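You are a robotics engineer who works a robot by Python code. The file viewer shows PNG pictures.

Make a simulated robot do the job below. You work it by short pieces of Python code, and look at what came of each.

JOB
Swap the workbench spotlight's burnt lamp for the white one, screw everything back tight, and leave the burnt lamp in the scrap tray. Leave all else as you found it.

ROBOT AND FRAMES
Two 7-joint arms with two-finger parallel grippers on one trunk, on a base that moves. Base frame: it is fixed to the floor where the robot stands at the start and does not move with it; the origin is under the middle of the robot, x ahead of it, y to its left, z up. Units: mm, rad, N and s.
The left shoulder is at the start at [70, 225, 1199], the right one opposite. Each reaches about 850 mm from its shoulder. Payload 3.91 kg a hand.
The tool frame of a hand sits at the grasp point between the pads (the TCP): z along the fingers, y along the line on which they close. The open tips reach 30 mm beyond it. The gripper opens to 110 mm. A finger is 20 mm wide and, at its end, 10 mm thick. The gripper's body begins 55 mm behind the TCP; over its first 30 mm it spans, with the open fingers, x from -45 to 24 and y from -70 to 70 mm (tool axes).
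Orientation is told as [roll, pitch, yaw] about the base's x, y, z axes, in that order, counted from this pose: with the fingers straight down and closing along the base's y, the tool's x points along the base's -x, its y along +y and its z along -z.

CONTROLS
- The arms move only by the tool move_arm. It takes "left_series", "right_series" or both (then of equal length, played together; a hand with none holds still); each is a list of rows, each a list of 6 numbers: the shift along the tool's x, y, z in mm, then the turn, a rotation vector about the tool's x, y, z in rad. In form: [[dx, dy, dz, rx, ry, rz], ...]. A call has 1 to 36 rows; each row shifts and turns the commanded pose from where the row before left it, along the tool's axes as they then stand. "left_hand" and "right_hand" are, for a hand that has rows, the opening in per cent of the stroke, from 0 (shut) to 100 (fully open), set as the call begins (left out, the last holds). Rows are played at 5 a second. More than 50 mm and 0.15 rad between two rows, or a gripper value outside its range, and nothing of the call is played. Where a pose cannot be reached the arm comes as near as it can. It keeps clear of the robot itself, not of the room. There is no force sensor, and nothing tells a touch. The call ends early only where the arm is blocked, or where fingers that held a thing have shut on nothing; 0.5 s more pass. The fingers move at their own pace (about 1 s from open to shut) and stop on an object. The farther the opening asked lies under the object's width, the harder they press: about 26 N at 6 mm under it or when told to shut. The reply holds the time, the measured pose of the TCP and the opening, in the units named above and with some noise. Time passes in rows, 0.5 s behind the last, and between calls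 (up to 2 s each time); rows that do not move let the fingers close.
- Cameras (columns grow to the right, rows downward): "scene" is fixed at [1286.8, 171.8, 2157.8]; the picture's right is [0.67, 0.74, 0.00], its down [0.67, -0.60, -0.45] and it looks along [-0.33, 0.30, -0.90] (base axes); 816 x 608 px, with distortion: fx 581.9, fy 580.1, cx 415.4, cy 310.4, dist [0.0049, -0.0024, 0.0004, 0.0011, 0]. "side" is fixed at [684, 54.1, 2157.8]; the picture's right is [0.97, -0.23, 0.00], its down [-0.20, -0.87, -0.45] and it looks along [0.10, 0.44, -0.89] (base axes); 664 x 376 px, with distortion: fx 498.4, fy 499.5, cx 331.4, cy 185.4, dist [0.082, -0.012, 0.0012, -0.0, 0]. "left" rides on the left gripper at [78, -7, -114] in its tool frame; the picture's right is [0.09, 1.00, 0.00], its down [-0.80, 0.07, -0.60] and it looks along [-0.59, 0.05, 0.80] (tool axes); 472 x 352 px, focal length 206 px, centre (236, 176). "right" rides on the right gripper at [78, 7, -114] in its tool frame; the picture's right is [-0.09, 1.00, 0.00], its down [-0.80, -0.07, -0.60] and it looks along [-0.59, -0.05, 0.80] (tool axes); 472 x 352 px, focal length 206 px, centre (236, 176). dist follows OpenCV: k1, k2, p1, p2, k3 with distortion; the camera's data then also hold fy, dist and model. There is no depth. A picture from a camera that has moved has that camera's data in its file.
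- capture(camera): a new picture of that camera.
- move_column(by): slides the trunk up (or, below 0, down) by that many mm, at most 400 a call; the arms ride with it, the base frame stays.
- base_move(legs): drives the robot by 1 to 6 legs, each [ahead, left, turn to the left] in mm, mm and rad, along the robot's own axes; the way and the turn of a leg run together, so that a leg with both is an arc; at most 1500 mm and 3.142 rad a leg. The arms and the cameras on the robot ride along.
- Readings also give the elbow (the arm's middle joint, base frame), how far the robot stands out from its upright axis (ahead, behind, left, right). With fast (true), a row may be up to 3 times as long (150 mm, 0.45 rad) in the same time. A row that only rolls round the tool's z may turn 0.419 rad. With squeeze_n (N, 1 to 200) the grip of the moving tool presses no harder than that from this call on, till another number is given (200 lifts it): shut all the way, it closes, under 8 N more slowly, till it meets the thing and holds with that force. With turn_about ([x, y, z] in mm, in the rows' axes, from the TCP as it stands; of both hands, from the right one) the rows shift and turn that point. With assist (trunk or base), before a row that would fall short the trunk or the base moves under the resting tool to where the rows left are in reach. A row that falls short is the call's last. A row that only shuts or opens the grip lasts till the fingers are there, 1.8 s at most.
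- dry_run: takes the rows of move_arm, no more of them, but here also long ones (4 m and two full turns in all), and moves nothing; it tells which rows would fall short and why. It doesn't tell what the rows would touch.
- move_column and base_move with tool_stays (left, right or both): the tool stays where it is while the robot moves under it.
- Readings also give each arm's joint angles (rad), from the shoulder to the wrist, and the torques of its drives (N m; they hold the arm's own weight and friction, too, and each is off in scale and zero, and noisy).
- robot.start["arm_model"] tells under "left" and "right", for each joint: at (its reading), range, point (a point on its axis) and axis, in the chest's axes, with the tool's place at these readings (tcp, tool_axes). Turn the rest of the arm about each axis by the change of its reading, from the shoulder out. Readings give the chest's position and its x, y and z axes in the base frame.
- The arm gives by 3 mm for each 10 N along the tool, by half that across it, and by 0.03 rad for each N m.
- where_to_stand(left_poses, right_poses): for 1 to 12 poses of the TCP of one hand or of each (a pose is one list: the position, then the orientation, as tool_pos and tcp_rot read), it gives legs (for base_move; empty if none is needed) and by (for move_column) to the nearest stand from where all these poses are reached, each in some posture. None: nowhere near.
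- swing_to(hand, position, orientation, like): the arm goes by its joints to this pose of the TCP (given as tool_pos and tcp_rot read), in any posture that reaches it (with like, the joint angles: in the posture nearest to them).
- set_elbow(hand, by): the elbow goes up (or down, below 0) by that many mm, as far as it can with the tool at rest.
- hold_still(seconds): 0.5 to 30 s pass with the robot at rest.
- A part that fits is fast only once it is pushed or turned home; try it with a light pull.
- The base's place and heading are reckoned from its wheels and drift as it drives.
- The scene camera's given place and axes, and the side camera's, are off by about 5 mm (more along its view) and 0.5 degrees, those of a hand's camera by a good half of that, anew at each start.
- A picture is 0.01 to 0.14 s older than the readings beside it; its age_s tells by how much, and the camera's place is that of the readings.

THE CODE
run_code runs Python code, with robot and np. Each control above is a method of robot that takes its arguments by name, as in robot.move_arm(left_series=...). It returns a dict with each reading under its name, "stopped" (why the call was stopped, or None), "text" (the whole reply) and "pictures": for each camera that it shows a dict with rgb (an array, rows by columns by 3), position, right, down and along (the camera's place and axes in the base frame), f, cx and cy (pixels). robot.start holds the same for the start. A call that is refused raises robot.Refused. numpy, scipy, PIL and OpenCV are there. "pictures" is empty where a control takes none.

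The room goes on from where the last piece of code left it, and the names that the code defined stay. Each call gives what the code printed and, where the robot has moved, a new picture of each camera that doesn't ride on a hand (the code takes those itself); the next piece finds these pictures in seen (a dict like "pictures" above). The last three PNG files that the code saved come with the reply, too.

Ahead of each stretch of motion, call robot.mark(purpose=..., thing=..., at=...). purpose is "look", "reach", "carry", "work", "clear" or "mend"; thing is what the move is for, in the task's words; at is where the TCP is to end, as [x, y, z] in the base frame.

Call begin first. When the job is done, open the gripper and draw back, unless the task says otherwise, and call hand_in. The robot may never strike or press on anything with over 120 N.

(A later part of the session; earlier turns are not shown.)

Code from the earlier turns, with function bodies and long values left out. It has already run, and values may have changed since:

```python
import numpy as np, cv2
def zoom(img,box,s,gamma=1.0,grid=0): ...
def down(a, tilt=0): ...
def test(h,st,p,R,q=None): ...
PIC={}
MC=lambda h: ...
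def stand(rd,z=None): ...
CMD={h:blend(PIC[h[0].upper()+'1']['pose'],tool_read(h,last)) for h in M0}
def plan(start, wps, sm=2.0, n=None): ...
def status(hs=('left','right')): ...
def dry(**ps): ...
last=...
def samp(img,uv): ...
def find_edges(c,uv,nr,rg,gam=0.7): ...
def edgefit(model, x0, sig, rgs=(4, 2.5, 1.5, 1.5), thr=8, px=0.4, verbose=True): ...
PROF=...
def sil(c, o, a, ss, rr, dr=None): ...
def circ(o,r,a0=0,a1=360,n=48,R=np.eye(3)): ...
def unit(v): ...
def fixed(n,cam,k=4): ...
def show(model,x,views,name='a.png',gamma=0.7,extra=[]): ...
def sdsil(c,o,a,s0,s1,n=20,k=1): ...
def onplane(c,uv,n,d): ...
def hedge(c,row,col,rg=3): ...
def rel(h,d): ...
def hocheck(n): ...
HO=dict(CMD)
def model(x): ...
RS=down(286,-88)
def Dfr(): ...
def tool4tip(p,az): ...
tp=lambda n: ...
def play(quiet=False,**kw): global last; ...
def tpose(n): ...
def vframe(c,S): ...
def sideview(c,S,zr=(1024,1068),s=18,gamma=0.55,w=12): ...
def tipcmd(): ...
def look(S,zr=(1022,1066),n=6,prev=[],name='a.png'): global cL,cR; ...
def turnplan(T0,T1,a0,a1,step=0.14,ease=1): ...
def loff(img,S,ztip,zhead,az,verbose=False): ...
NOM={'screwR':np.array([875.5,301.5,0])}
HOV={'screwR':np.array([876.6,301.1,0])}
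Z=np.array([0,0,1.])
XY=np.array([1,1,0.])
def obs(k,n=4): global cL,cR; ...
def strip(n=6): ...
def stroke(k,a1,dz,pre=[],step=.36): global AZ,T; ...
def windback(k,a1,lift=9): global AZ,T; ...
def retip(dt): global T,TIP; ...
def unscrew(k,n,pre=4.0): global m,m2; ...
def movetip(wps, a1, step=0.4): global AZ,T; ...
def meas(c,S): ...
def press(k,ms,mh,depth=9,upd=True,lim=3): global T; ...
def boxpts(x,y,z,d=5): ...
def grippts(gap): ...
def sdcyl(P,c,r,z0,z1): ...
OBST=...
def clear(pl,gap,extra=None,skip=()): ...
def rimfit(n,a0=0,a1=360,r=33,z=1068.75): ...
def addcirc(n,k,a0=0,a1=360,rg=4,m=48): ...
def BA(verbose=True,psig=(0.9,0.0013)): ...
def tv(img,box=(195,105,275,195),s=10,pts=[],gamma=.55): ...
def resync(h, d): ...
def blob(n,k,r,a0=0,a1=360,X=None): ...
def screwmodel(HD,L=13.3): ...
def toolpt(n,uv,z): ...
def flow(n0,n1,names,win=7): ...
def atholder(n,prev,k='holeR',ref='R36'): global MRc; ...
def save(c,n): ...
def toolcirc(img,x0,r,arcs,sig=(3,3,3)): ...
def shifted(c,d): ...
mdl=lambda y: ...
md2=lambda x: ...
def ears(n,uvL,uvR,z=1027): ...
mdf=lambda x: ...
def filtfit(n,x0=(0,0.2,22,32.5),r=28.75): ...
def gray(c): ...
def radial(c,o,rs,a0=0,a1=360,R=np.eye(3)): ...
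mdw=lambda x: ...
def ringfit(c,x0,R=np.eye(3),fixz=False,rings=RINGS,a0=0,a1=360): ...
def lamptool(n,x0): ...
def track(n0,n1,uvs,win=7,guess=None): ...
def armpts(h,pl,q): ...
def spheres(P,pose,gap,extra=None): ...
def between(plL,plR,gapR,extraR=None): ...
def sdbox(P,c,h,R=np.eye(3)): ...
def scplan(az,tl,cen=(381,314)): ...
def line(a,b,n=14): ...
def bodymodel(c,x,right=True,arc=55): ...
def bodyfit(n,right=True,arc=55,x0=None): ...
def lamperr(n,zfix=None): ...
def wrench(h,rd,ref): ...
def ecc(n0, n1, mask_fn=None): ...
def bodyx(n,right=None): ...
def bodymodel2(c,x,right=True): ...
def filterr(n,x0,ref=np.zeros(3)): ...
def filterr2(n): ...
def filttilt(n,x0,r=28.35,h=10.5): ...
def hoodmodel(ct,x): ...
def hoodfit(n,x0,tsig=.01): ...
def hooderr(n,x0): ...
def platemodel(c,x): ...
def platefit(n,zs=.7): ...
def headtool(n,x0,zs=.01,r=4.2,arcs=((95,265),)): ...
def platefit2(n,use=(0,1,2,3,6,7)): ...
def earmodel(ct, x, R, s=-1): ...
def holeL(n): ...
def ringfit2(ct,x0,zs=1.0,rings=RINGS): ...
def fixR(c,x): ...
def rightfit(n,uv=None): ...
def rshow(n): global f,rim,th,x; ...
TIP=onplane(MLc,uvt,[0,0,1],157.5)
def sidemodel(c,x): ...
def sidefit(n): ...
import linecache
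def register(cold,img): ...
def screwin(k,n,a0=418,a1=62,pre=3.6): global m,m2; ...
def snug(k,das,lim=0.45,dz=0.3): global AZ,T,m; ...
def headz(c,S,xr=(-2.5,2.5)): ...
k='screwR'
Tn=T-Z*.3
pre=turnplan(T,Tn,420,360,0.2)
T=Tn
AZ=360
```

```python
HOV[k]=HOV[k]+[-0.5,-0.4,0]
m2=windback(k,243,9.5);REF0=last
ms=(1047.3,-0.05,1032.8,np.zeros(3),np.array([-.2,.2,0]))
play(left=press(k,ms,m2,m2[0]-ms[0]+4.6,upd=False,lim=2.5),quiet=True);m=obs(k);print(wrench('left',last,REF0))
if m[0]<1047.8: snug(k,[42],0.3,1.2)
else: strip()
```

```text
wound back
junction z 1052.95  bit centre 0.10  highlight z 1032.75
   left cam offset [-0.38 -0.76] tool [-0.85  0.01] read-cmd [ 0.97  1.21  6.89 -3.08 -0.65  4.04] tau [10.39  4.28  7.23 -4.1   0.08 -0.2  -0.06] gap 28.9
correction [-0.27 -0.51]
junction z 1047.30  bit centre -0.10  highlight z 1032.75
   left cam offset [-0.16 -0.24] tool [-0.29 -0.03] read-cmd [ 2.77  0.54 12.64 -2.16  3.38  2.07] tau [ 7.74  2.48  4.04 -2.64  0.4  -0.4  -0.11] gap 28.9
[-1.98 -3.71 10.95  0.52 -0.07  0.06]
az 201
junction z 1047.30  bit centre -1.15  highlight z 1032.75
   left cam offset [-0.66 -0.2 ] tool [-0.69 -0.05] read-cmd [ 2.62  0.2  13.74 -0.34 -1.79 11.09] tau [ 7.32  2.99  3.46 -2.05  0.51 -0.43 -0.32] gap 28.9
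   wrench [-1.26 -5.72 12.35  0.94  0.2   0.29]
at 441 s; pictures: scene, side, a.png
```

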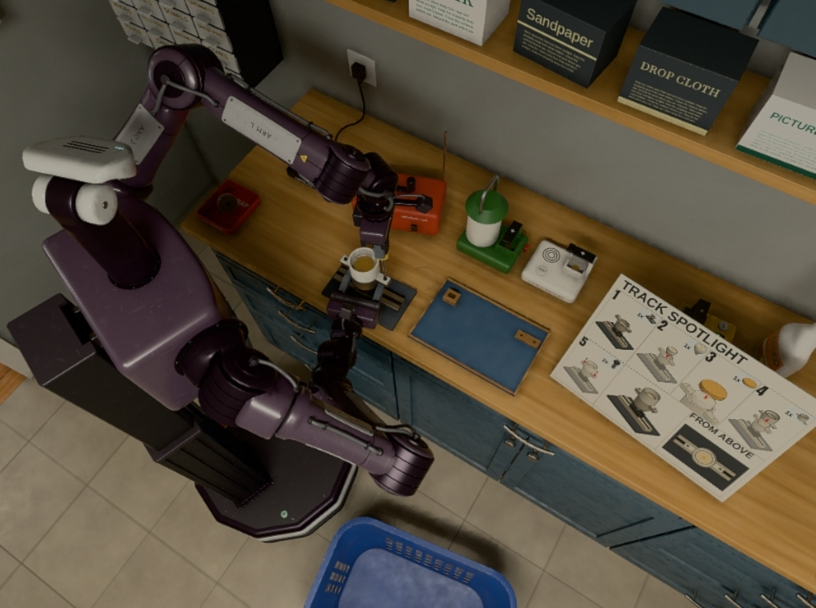

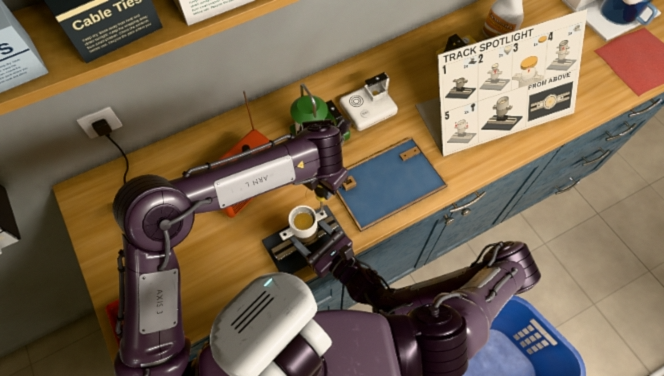

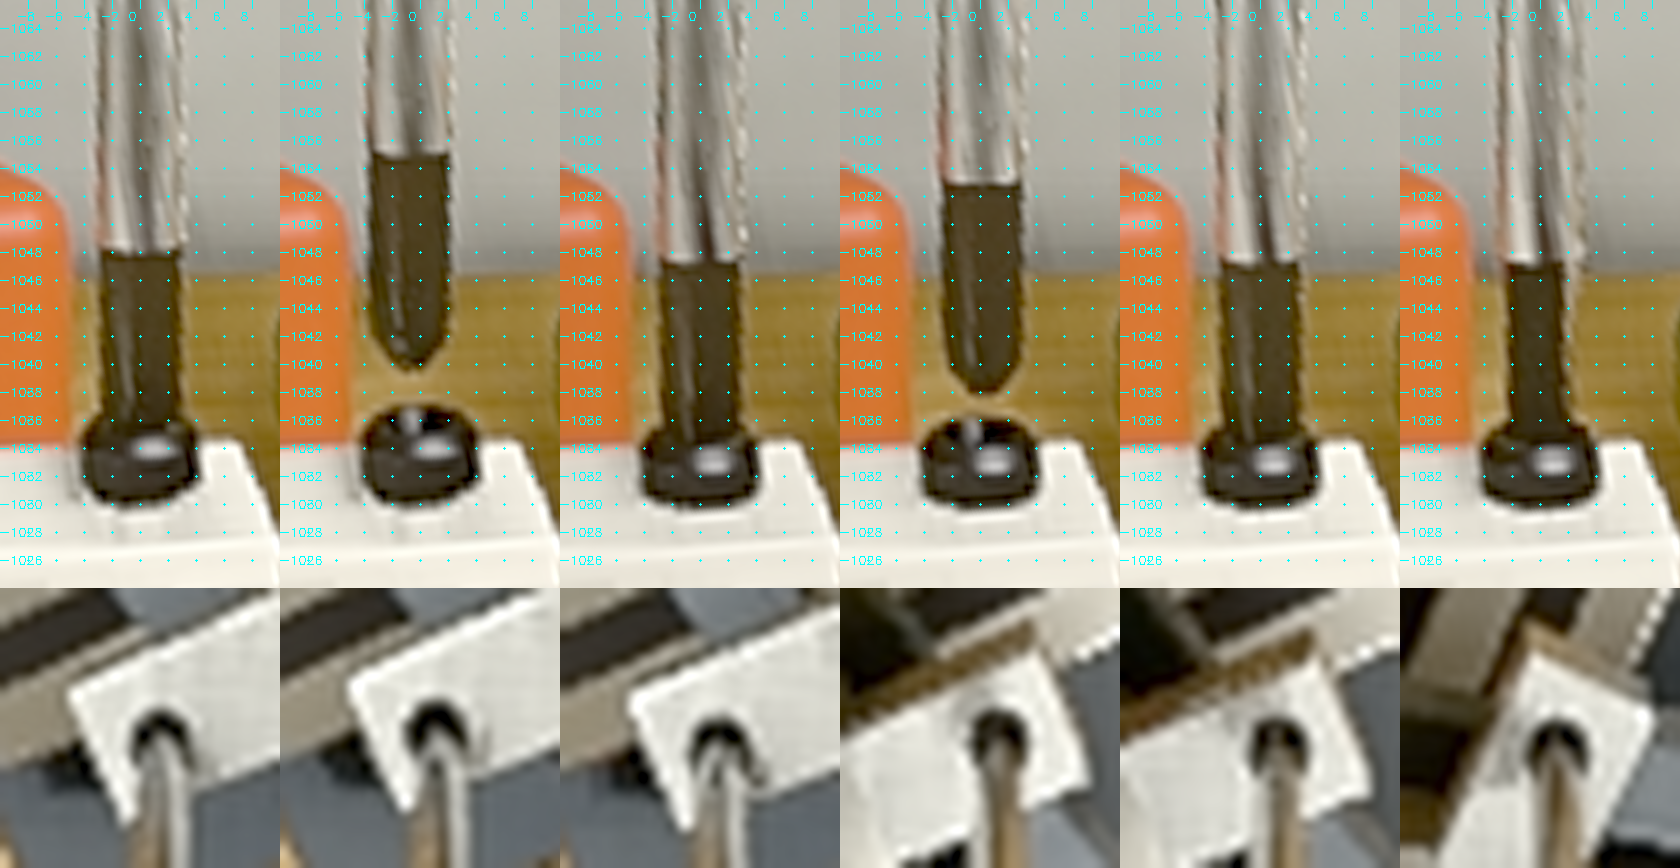

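```python
snug(k,[30],0.3,1.3)
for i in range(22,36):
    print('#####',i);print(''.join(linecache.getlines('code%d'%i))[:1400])
```

```text
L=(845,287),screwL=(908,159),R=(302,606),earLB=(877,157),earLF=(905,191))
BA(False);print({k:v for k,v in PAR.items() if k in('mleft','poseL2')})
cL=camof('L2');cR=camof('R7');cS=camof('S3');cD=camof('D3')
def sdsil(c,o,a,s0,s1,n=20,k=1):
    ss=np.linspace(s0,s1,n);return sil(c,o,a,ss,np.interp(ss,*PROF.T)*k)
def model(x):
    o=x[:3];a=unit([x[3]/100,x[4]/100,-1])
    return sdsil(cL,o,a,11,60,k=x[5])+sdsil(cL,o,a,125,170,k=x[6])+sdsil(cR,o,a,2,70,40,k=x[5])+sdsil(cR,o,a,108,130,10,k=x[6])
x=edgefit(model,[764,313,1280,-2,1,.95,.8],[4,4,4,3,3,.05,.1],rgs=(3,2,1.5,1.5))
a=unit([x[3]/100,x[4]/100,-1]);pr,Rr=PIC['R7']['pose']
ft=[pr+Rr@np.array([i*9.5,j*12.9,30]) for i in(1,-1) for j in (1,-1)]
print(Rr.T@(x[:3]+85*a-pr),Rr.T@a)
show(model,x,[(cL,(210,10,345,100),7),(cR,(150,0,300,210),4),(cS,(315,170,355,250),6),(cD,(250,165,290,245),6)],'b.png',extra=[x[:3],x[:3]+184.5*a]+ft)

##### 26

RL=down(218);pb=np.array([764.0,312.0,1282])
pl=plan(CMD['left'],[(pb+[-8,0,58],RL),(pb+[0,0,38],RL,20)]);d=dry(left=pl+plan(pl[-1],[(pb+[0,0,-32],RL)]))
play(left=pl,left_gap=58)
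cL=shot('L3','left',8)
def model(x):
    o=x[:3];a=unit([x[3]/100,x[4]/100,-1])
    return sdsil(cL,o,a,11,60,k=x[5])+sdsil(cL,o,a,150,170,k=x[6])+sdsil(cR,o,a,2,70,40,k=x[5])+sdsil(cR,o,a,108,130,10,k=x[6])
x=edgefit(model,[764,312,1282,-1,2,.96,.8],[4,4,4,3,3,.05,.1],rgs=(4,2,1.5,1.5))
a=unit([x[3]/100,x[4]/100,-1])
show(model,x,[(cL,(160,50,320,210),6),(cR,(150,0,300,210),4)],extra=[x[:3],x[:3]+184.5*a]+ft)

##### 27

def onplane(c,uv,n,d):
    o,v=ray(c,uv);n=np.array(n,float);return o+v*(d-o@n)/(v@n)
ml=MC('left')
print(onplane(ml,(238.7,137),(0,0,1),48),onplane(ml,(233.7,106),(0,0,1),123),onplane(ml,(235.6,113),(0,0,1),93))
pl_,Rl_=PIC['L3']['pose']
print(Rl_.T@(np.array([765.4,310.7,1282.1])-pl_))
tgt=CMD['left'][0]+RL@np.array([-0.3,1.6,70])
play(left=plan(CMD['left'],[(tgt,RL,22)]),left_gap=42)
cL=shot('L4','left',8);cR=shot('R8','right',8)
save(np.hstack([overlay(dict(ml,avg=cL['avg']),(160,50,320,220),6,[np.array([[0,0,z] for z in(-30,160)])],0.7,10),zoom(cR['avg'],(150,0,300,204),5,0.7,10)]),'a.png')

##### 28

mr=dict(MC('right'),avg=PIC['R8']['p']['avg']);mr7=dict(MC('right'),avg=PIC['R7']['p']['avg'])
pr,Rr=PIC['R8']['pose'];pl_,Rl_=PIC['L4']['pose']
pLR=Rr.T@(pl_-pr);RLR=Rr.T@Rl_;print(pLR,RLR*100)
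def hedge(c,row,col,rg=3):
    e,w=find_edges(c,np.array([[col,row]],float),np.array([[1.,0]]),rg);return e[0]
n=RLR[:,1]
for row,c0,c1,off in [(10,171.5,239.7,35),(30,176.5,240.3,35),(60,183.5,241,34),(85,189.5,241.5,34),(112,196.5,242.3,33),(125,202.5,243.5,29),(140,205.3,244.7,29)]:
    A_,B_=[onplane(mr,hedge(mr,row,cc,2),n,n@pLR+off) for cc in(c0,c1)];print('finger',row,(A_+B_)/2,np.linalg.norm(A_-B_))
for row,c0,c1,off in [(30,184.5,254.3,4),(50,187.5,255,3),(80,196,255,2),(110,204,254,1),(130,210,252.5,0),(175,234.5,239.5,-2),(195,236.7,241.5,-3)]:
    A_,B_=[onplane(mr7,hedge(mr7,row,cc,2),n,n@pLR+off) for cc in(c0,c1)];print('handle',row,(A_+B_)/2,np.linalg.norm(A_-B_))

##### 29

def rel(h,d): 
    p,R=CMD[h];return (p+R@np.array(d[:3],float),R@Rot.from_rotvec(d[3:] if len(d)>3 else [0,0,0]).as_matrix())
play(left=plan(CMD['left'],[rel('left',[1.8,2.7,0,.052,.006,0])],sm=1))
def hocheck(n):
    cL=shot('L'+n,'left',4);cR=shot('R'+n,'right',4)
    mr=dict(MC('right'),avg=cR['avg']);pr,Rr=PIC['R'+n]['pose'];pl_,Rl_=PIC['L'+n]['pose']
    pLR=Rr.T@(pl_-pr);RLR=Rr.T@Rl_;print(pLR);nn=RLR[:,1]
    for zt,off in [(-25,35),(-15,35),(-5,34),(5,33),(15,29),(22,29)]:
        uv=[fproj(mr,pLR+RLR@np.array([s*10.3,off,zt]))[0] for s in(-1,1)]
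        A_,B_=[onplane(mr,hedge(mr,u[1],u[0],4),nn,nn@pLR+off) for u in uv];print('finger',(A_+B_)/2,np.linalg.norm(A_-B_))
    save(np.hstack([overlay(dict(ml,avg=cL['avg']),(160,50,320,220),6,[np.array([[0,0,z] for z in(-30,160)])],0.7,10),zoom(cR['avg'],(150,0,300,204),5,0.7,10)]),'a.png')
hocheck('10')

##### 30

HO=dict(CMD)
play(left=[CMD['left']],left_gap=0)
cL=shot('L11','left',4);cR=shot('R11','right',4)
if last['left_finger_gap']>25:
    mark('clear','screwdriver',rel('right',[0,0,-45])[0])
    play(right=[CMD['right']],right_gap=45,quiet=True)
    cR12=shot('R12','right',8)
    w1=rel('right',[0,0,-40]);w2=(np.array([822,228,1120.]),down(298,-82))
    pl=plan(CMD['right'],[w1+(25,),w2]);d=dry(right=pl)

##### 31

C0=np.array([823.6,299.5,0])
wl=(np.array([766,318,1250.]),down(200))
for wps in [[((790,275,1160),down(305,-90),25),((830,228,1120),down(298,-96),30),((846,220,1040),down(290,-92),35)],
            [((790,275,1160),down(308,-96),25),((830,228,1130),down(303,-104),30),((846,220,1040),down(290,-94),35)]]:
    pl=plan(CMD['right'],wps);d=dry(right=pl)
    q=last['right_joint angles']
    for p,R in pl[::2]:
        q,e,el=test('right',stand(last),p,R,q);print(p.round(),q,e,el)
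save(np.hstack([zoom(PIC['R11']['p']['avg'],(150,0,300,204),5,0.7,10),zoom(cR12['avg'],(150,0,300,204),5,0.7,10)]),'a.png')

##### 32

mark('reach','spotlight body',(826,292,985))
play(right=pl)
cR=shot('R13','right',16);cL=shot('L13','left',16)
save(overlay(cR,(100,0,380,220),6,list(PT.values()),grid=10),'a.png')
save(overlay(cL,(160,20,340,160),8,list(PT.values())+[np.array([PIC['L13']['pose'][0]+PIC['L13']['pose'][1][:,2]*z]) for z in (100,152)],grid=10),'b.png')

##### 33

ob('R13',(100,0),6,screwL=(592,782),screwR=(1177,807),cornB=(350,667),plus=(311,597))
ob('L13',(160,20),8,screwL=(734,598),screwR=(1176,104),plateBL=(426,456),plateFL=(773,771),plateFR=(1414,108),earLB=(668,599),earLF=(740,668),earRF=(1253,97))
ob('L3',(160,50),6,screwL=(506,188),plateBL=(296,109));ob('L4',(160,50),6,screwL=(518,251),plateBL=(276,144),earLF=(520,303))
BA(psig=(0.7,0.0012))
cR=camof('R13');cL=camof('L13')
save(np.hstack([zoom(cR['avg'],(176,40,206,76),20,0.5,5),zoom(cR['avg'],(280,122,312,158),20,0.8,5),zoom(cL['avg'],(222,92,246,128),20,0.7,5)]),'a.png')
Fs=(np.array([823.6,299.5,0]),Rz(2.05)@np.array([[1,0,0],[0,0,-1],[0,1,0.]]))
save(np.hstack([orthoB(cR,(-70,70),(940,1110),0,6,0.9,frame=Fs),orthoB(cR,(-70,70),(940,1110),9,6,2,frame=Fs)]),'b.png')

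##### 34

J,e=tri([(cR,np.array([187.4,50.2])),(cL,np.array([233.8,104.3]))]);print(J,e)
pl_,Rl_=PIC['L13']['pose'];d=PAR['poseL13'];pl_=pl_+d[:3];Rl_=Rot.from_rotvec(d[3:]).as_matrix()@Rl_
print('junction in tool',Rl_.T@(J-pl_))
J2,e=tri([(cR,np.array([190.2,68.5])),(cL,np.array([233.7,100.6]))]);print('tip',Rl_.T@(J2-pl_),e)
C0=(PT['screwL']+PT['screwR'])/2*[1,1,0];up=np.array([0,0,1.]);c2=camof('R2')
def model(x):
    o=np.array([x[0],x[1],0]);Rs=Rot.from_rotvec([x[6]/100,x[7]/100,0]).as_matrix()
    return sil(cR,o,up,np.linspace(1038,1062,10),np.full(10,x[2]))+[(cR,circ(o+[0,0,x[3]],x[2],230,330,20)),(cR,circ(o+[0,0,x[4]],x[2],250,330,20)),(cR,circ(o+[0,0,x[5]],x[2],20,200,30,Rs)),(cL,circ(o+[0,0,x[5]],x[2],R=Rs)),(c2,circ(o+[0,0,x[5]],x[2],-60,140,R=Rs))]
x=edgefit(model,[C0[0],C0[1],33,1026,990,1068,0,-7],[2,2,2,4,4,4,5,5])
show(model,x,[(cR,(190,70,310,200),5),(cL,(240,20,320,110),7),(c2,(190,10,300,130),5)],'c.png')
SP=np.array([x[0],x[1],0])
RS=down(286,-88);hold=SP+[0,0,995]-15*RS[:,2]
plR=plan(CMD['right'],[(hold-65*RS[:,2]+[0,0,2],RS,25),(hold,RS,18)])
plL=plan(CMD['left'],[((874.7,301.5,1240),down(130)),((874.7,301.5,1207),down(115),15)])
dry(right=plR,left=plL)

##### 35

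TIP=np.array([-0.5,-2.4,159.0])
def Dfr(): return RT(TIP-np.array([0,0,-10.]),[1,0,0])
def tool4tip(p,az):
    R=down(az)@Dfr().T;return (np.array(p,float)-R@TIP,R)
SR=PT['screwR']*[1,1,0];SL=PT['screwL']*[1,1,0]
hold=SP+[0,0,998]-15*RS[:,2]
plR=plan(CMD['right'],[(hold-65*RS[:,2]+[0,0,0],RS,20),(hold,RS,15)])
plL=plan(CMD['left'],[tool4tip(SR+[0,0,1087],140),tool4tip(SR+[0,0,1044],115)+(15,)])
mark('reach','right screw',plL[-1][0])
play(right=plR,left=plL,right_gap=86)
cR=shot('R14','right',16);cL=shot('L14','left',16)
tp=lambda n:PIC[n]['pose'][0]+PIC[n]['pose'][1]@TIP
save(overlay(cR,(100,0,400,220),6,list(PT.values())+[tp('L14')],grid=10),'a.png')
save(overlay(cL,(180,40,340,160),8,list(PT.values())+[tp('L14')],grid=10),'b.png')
at 442 s; pictures: scene, side, a.png
```

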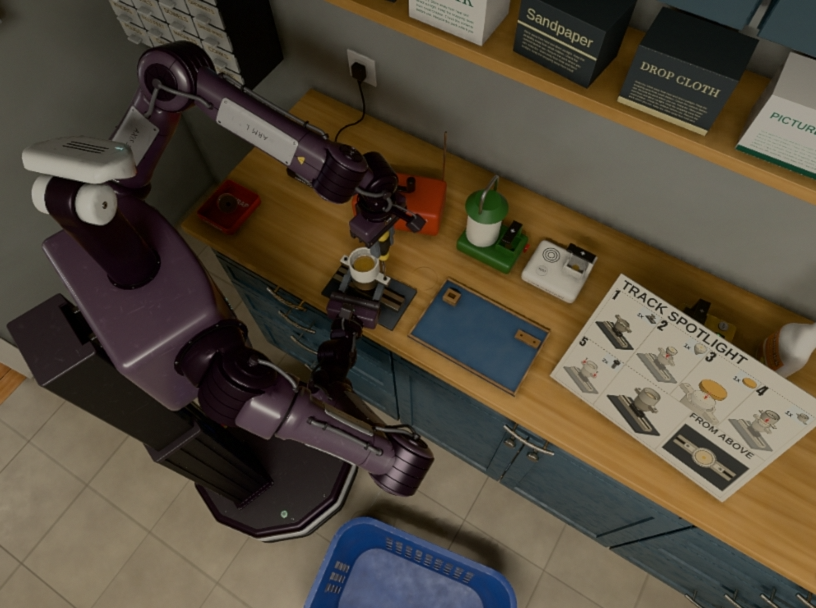

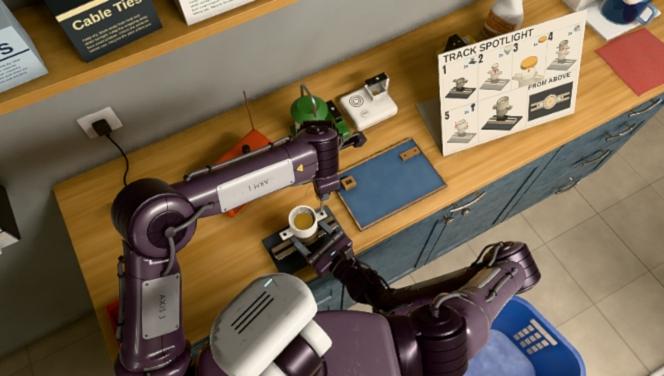

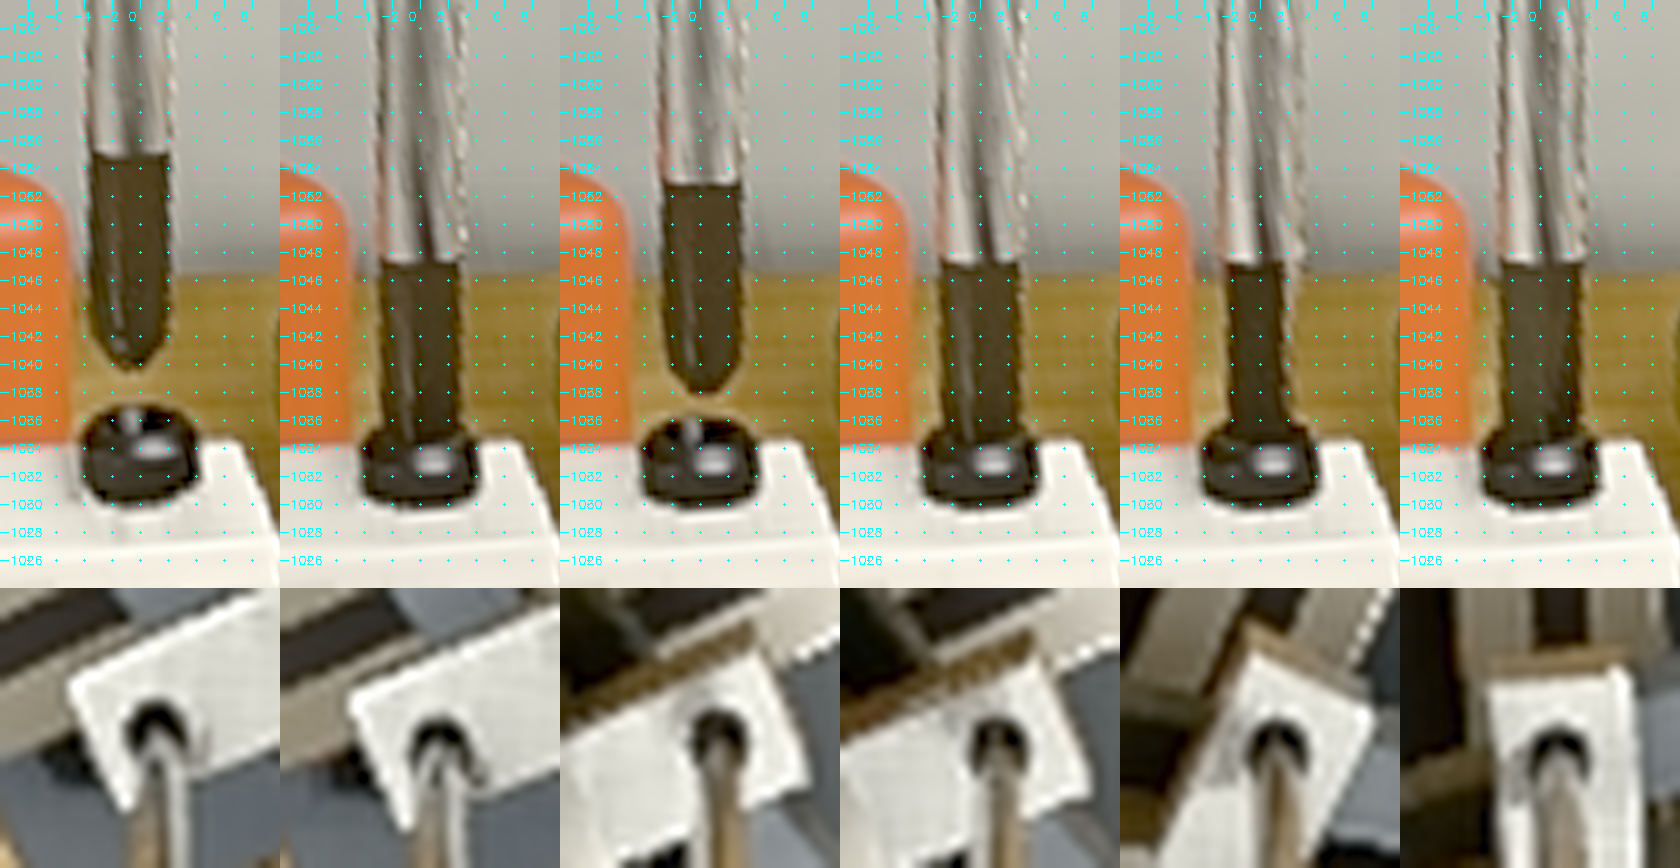

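```python
status();print(wrench('left',last,REF0),AZ,T)
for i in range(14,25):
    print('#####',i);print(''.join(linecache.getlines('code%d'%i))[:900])
```

```text
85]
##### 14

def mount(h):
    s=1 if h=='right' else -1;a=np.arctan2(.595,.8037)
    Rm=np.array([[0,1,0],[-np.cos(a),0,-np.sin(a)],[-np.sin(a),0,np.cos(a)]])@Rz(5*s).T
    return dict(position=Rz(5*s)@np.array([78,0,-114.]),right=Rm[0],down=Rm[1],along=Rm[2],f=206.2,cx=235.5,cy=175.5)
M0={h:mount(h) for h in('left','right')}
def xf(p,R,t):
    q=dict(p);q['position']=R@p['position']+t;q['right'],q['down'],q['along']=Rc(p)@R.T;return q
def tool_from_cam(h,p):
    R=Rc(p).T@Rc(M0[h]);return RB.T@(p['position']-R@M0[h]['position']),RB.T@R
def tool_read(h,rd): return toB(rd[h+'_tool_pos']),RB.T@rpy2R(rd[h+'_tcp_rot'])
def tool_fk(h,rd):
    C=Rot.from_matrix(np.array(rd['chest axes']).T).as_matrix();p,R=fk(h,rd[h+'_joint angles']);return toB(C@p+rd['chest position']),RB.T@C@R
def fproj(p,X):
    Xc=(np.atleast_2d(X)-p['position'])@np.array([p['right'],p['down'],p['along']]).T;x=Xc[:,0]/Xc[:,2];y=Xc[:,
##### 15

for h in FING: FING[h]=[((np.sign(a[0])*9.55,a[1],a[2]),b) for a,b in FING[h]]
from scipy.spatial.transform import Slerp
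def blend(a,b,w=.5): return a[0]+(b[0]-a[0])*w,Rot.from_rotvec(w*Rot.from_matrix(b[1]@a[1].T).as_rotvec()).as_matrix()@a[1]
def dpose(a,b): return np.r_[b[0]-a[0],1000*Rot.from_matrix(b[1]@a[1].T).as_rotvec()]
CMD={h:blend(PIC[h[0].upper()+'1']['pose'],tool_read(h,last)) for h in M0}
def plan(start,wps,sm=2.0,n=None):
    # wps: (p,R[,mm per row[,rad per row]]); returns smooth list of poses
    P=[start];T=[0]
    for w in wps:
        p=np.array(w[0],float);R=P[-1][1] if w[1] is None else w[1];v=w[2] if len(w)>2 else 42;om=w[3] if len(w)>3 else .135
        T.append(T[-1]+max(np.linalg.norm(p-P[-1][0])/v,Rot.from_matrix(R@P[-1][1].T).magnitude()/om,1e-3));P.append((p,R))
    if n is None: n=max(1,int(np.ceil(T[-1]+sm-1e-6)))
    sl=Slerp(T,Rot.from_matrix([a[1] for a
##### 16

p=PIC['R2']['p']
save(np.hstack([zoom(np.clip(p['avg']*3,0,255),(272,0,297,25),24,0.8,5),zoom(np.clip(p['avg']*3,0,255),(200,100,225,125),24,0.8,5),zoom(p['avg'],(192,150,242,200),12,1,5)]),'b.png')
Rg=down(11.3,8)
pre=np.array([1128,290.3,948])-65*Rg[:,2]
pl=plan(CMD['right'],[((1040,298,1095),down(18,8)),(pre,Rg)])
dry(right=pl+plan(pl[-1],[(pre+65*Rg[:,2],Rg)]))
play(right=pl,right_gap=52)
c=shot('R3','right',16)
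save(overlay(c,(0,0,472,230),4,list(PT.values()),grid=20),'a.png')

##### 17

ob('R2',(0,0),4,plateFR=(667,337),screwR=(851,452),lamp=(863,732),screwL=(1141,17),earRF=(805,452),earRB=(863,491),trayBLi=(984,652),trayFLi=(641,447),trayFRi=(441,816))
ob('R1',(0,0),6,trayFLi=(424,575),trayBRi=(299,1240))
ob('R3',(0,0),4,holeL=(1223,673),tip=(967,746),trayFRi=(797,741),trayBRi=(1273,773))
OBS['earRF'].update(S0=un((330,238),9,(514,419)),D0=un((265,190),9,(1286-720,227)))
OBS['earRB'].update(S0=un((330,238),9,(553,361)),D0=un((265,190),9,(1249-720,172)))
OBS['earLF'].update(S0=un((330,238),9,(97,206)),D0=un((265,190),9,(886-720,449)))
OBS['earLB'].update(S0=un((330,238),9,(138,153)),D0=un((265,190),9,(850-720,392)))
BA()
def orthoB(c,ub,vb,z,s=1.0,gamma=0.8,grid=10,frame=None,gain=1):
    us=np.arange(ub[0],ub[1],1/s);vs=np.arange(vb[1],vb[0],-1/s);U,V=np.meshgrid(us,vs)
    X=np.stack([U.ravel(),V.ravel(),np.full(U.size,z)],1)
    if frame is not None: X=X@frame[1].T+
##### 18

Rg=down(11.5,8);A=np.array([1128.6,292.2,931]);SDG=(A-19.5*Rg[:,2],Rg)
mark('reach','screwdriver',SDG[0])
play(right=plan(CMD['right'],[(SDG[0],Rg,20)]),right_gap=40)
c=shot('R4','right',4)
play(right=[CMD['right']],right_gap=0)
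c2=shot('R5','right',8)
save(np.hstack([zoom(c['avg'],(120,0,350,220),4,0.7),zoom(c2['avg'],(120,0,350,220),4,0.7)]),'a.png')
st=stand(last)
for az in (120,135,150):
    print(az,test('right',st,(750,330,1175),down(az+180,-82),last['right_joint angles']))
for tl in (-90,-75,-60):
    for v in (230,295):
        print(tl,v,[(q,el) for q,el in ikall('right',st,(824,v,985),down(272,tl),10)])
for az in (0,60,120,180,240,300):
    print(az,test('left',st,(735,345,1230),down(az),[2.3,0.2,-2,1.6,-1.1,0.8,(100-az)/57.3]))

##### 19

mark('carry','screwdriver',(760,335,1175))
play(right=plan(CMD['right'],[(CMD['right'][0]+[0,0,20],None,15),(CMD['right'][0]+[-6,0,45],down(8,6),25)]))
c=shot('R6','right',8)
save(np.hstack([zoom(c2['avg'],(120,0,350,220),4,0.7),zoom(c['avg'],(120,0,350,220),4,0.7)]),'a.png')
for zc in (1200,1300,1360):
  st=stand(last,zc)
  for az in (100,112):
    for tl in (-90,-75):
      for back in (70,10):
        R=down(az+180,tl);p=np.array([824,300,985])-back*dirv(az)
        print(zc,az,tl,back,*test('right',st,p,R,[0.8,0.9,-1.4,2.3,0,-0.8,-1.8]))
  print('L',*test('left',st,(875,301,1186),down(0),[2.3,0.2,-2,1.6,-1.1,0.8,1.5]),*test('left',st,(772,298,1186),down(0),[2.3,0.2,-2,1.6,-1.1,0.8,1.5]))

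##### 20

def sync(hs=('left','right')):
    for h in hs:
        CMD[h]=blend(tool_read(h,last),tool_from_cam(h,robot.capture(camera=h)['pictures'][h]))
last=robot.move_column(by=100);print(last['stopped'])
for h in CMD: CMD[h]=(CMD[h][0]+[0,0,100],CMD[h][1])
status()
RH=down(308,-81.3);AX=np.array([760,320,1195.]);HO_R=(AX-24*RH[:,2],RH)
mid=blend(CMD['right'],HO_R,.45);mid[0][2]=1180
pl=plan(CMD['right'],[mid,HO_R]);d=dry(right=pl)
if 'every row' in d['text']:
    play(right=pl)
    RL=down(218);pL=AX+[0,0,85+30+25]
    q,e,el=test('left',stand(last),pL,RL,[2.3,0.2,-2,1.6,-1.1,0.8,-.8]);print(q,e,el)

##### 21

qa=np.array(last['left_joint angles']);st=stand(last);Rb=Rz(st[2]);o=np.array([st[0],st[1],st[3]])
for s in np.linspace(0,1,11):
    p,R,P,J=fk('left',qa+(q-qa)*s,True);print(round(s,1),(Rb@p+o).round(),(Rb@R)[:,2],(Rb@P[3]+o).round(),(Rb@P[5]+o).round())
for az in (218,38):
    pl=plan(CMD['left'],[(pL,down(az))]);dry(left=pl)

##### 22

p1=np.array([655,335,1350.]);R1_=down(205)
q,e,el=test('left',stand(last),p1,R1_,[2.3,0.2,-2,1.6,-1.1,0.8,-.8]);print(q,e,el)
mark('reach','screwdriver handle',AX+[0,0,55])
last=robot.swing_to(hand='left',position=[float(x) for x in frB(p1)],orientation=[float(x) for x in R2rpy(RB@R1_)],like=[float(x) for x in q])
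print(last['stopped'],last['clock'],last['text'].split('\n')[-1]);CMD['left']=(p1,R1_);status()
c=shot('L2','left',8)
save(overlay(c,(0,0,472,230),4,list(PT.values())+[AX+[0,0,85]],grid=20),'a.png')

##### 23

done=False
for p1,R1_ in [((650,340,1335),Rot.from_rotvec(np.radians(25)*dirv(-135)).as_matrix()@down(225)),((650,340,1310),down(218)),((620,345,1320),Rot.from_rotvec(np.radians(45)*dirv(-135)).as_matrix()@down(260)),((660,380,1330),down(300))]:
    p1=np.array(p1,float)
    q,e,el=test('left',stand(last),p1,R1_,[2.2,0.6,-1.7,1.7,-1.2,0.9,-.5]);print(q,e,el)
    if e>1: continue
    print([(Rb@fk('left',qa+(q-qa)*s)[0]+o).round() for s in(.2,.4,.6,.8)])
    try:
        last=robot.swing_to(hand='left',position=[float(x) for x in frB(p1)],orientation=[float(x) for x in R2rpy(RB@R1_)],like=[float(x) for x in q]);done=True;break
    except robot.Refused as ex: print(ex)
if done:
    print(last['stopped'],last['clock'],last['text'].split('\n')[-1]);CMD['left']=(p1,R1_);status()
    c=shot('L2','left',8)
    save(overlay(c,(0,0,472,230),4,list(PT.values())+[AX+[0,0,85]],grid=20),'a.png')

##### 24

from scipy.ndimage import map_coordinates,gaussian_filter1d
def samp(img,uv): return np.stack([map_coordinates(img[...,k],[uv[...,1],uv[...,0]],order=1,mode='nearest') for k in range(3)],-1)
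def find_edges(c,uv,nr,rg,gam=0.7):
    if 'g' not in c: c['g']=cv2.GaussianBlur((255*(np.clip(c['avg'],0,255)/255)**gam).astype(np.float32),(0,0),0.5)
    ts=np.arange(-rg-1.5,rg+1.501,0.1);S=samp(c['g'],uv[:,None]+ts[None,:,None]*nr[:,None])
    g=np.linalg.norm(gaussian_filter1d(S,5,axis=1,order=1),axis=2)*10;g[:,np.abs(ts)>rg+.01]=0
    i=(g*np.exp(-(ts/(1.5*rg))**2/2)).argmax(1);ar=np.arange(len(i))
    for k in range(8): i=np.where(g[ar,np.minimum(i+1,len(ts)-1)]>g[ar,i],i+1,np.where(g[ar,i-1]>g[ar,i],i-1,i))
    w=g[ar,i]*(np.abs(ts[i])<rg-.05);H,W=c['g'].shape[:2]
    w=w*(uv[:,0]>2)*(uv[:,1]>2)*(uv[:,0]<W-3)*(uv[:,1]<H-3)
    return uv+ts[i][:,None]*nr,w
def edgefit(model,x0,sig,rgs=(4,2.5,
at 442 s; pictures: none, as the robot has not moved
```

```python
print(PROF);print(OBST.keys())
for h in HO: print(h,HO[h][0],HO[h][1].round(3).tolist())
status();print(wrench('left',last,REF0),AZ,T)
save(np.hstack([zoom(PIC[n]['p']['avg'],(120,0,350,220),2.8,0.7) for n in('R5','R6','R11')]),'a.png')
```

```text
[[  0.     4.  ]
 [  2.     9.  ]
 [  4.    13.  ]
 [  6.    15.5 ]
 [  8.5   17.  ]
 [ 11.    17.3 ]
 [ 14.    17.2 ]
 [ 22.    16.9 ]
 [ 42.    16.4 ]
 [ 52.    16.1 ]
 [ 62.    14.8 ]
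 [ 72.    12.9 ]
 [ 77.    12.3 ]
 [ 80.    12.9 ]
 [ 87.    13.3 ]
 [ 92.    12.3 ]
 [ 95.     9.  ]
 [ 96.     3.05]
 [172.     3.05]
 [184.5    1.  ]]
dict_keys(['body', 'hood', 'ears', 'track', 'plate', 'lamp', 'card', 'lantern', 'radio', 'bench', 'tray', 'scrap', 'charger'])
left [ 767.83  309.54 1250.  ] [[0.788, 0.615, -0.027], [0.616, -0.787, 0.045], [0.006, -0.052, -0.999]]
right [ 774.61  301.31 1198.63] [[-0.093, 0.788, -0.609], [0.119, 0.616, 0.779], [0.988, 0.0, -0.151]]
left cmd [ 872.76  299.16 1173.36] read-cmd [ 3.02  0.55 15.04 -1.33 -2.38 18.68] gap 28.9 
   q [ 2.43 -0.15 -2.11  1.49 -0.92  0.9  -1.24] tau [ 5.55  2.96  1.87 -2.08  0.59 -0.5  -0.55] elbow [ 572.  219. 1516.] chest z 1299.2
right cmd [825.96 285.75 996.99] read-cmd [ 0.92 -1.5   1.31  1.38  3.23  2.52] gap 65.3 
   q [ 0.8   0.91 -2.03  2.09  1.06 -0.18 -2.46] tau [ 4.56  2.84  1.67  7.93  0.42  0.41 -0.14] elbow [1134.  -43. 1155.] chest z 1299.2
[ -2.   -10.43  15.82   1.81   0.16   0.53] 171 [ 872.68  299.18 1015.85]
at 442 s; pictures: a.png
```

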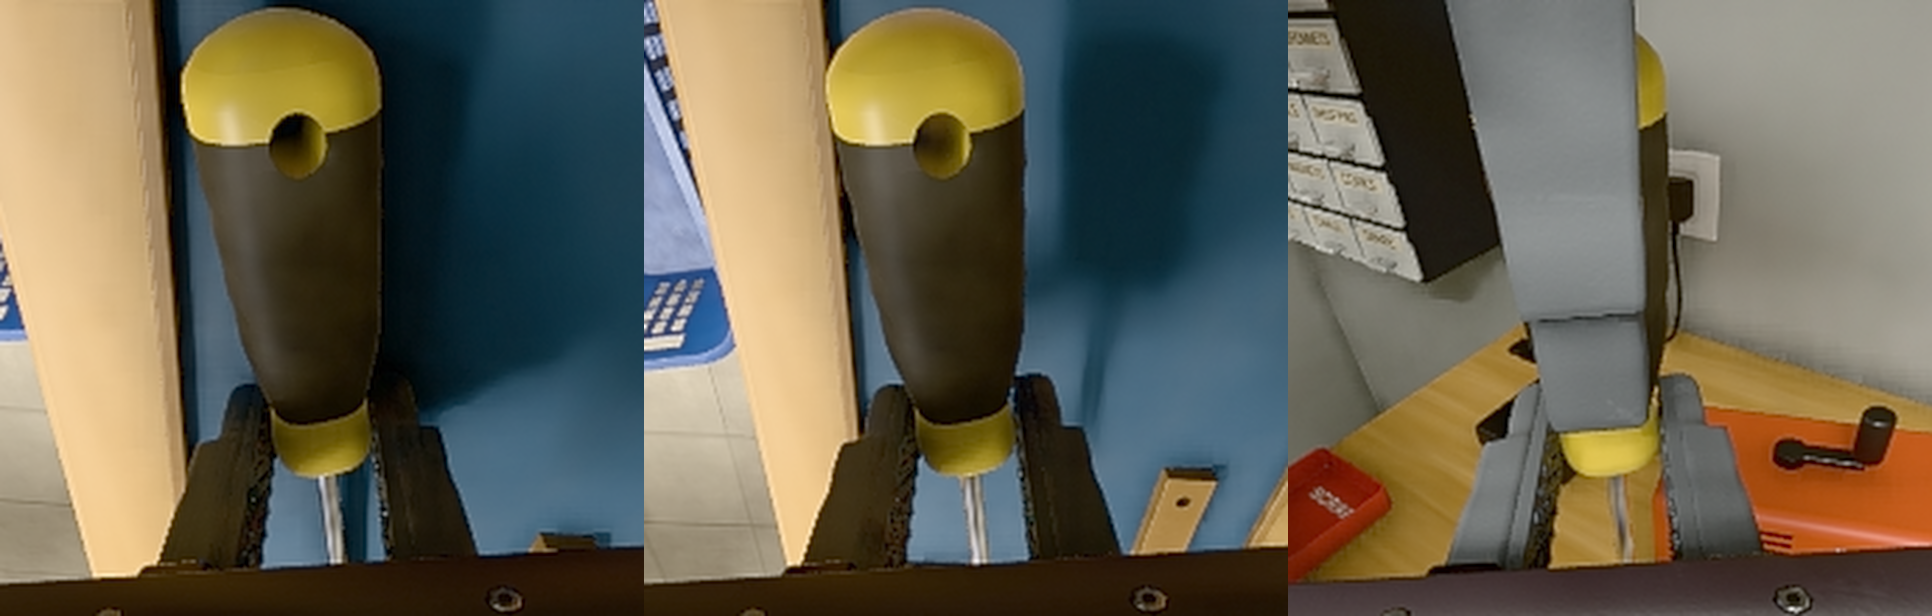

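```python
snug(k,[9],0.3,0.1)
Rrel=HO['right'][1].T@HO['left'][1];print(Rrel.round(3))
pr,Rr=PIC['R11']['pose'];pl_,Rl_=PIC['L11']['pose'];print(Rr.T@(pl_-pr),(Rr.T@Rl_).round(3))
st=stand(last);print([j['range'] for j in robot.start['arm_model']['right']['joints']] if isinstance(robot.start['arm_model']['right'],dict) and 'joints' in robot.start['arm_model']['right'] else robot.start['arm_model']['right'])
for az,tl in((308,-82),(320,-82),(300,-82)):
  for ax in((965,335,1157),(940,340,1157),(965,335,1120),(1000,335,1130)):
    R=down(az,tl);o=[]
    for b in(20,85):
        q,e,el=test('right',st,np.array(ax)-b*R[:,2],R,last['right_joint angles']);o+=[q.round(2),e,el]
    print(az,ax,*o)
for ax in((965,335,1208),(1000,335,1180)): print(test('left',st,ax,down(218),last['left_joint angles']))
```

```text
az 162
junction z 1047.35  bit centre -0.00  highlight z 1032.75
   left cam offset [-1.68  0.32] tool [-1.7   0.22] read-cmd [ 2.34  1.07 15.14 -8.2  -9.53 20.52] tau [ 6.61  2.52  2.22 -1.87  0.39 -0.39 -0.6 ] gap 28.9
   wrench [-0.96 -9.25 13.83  1.57  0.06  0.6 ]
[[ 0.01 -0.2  -0.98]
 [ 1.    0.    0.01]
 [-0.   -0.98  0.2 ]]
[52.59  0.69  8.25] [[ 0.01 -0.2  -0.98]
 [ 1.    0.    0.  ]
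 [ 0.   -0.98  0.2 ]]
{'at': [2.6522, -0.13404, -2.17241, 1.48126, -0.84544, 1.12661, -2.99987], 'range': [[-1.15192, 2.96706], [-0.40143, 2.56563], [-2.56563, 2.56563], [0.03491, 2.51327], [-1.46608, 1.46608], [-2.00713, 2.00713], [-3.00197, 3.00197]], 'point': [[67.1, -157.3, 0.0], [67.1, -227.3, -0.1], [108.9, -215.5, 78.8], [215.2, -171.4, 255.5], [362.8, 65.3, 193.6], [430.0, 74.9, 161.6], [430.2, 75.1, 106.6]], 'axis': [[0.0, -1.0, -0.002], [0.8837, 0.0009, -0.468], [0.4638, 0.132, 0.876], [-0.764, 0.5603, 0.3201], [0.4218, 0.0583, 0.9048], [-0.1415, 0.9899, 0.0022], [0.0039, 0.0027, -1.0]], 'slides': [False, False, False, False, False, False, False], 'tcp': [430.7, 75.4, -28.4], 'tool_axes': [[-1.0, -0.0002, -0.0039], [-0.0002, 1.0, 0.0027], [0.0039, 0.0027, -1.0]]}
308 (965, 335, 1157) [ 1.07  1.52 -1.41  2.12  0.04  0.39 -1.84] 0.0 [1173. -166. 1284.] [ 1.04  1.73 -1.42  2.16  0.1   0.55 -1.82] 0.0 [1156. -219. 1315.]
308 (940, 340, 1157) [ 1.07  1.48 -1.42  2.15  0.04  0.31 -1.85] 0.0 [1175. -156. 1279.] [ 1.04  1.7  -1.42  2.21  0.09  0.47 -1.83] 0.0 [1159. -212. 1311.]
308 (965, 335, 1120) [ 0.98  1.47 -1.43  2.07  0.1   0.4  -1.91] 0.0 [1175. -157. 1274.] [ 0.93  1.68 -1.43  2.11  0.17  0.55 -1.89] 0.0 [1162. -205. 1308.]
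308 (1000, 335, 1130) [ 1.01  1.51 -1.42  2.    0.09  0.49 -1.88] 0.0 [1173. -165. 1281.] [ 0.97  1.69 -1.42  2.03  0.16  0.65 -1.85] 0.0 [1160. -210. 1311.]
320 (965, 335, 1157) [ 1.14  1.44 -1.43  1.96 -0.07  0.66 -1.88] 0.0 [1177. -144. 1277.] [ 1.11  1.59 -1.4   1.95 -0.05  0.82 -1.87] 0.0 [1168. -186. 1296.]
320 (940, 340, 1157) [ 1.15  1.4  -1.43  2.   -0.07  0.58 -1.88] 0.0 [1178. -135. 1273.] [ 1.12  1.58 -1.41  2.01 -0.05  0.75 -1.87] 0.0 [1170. -181. 1294.]
320 (965, 335, 1120) [ 1.07  1.4  -1.45  1.91 -0.02  0.67 -1.95] 0.0 [1177. -135. 1267.] [ 1.03  1.55 -1.42  1.91  0.    0.82 -1.93] 0.0 [1171. -176. 1289.]
320 (1000, 335, 1130) [ 1.1   1.42 -1.44  1.84 -0.04  0.76 -1.93] 0.0 [1177. -141. 1272.] [ 1.06  1.56 -1.41  1.82 -0.02  0.92 -1.91] 0.0 [1171. -177. 1290.]
300 (965, 335, 1157) [ 1.03  1.55 -1.41  2.21  0.11  0.19 -1.84] 0.0 [1171. -175. 1288.] [ 0.99  1.79 -1.43  2.29  0.19  0.35 -1.82] 0.0 [1149. -232. 1327.]
300 (940, 340, 1157) [ 1.03  1.5  -1.42  2.24  0.11  0.11 -1.86] 0.0 [1174. -163. 1281.] [ 0.98  1.76 -1.42  2.33  0.18  0.27 -1.84] 0.0 [1153. -224. 1321.]
300 (965, 335, 1120) [ 0.93  1.5  -1.43  2.16  0.18  0.21 -1.92] 0.0 [1173. -165. 1277.] [ 0.86  1.73 -1.44  2.23  0.27  0.36 -1.9 ] 0.0 [1157. -216. 1319.]
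300 (1000, 335, 1130) [ 0.97  1.55 -1.42  2.1   0.16  0.3  -1.87] 0.0 [1171. -175. 1286.] [ 0.91  1.76 -1.44  2.16  0.25  0.45 -1.84] 0.0 [1153. -224. 1324.]
(array([ 2.36, -0.4 , -2.39,  0.94, -0.75,  1.23, -0.45]), np.float64(56.0), array([ 644.,  195., 1482.]))
(array([ 2.28, -0.4 , -2.51,  0.85, -0.51,  1.26, -0.24]), np.float64(110.9), array([ 648.,  210., 1465.]))
at 443 s; pictures: scene, side, a.png
```

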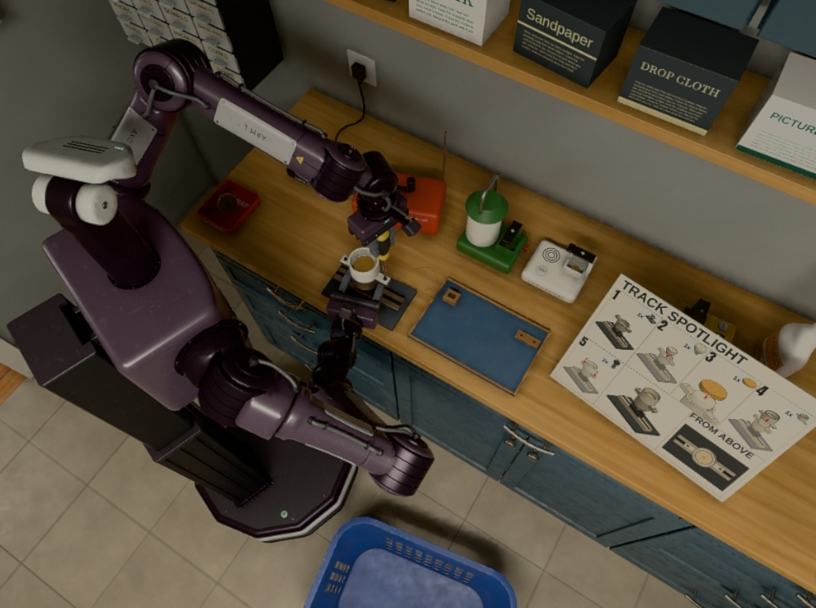

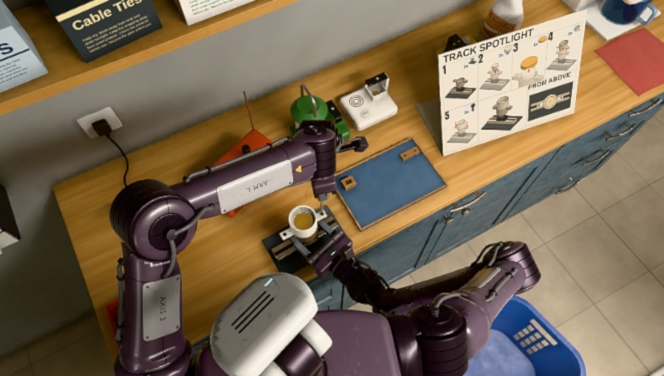

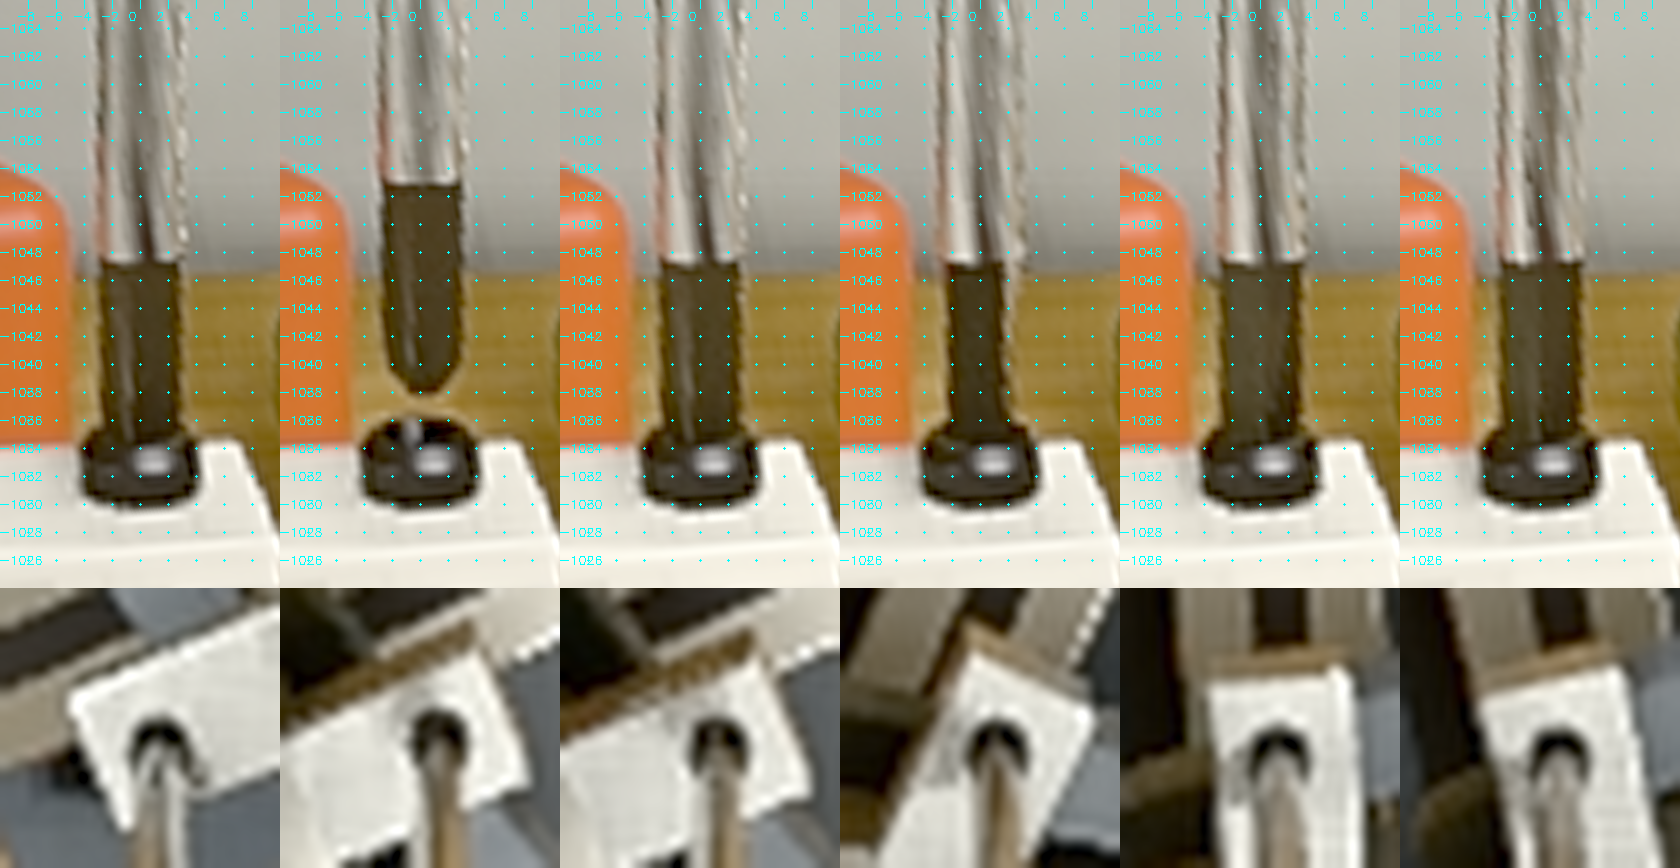

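```python
dr=np.array([2,0.3,9.]);CMD['left']=(CMD['left'][0]+dr,CMD['left'][1]);T=tipcmd();print(T,AZ)
AXh=np.array([868,312,1190.])
RHn=down(308,-79);RLn=tool4tip(T,218)[1]
print((RHn.T@RLn).round(3))
Lh=tool4tip(AXh-Z*104.0,218);print(Lh[0])
Rh=(AXh-21*RHn[:,2],RHn);print(RHn.T@(Lh[0]-Rh[0]))
print(test('left',st,*Lh,last['left_joint angles']),test('right',st,*Rh,last['right_joint angles']))
pre=[tool4tip(T+Z*3,AZ+1.5),tool4tip(T+Z*9,AZ+2),tool4tip(T+Z*16,AZ+2)]
plL=pre+plan(pre[-1],[tool4tip(T+Z*45,AZ+25),Lh],sm=1)
b=(CMD['right'][0]-62*RS[:,2]+Z*1,RS)
Rpre=(Rh[0]-48*RHn[:,2],RHn)
plR=[CMD['right']]*3+plan(CMD['right'],[b+(22,),((875,235,1075),down(297,-86),35),Rpre+(35,)])
d=dry(left=plL,right=plR);between(plL,plR,86);clear(plR[5:],86,skip=('lamp',));clear(plR[3:],86,skip=('lamp',))
print(np.array([p for p,R in plR]).round());print(np.array([p+R@TIP for p,R in plL]).round())
between([Lh],plan(Rpre,[Rh+(12,)]),50)
```

```text
[ 874.68  299.48 1024.75] 162
[[ 0.01 -0.19 -0.98]
 [ 1.   -0.    0.01]
 [-0.   -0.98  0.19]]
[ 868.07  312.04 1243.51]
[52.52  0.08 10.78]
(array([ 2.45, -0.12, -2.05,  1.37, -1.16,  0.96, -0.66]), np.float64(0.0), array([ 572.,  215., 1522.])) (array([ 1.17,  1.49, -1.4 ,  2.4 , -0.08,  0.07, -1.77]), np.float64(0.0), array([1175., -159., 1285.]))
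dry 15 every row is in reach
between [17. 23. 30. 35. 45. 55. 59. 51. 39. 41. 44. 47. 44. 36. 35.]
ik err 0.0 0.0 qL end [ 2.45 -0.12 -2.05  1.37 -1.16  0.96 -0.66] qR min/max [ 0.22  0.94 -1.61  2.09  0.13 -0.1  -2.61] [ 0.44  1.79 -0.71  2.48  0.85  0.21 -1.72]
Traceback (most recent call last):
  File "code200", line 13, in <module>
    d=dry(left=plL,right=plR);between(plL,plR,86);clear(plR[5:],86,skip=('lamp',));clear(plR[3:],86,skip=('lamp',))
                              ~~~~~~~^^^^^^^^^^^^
  File "code101", line 28, in between
    for k,f in OBST.items(): o[k]=min(o.get(k,1e9),round(float((f(b[:,:3])-b[:,3]).min())))
                                                                ~^^^^^^^^^
  File "code58", line 14, in <lambda>
    'card':lambda P:sdbox(P,BL+210*ex+152*ey,[212,154,3],Fc[1]),'lantern':lambda P:sdcyl(P,np.array([982,568]),50,910,1150),'radio':lambda P:sdbox(P,np.array([775,545,975]),[100,55,65],Rz(20)),
                                   ^^
NameError: name 'ex' is not defined
at 443 s; pictures: scene, side
```

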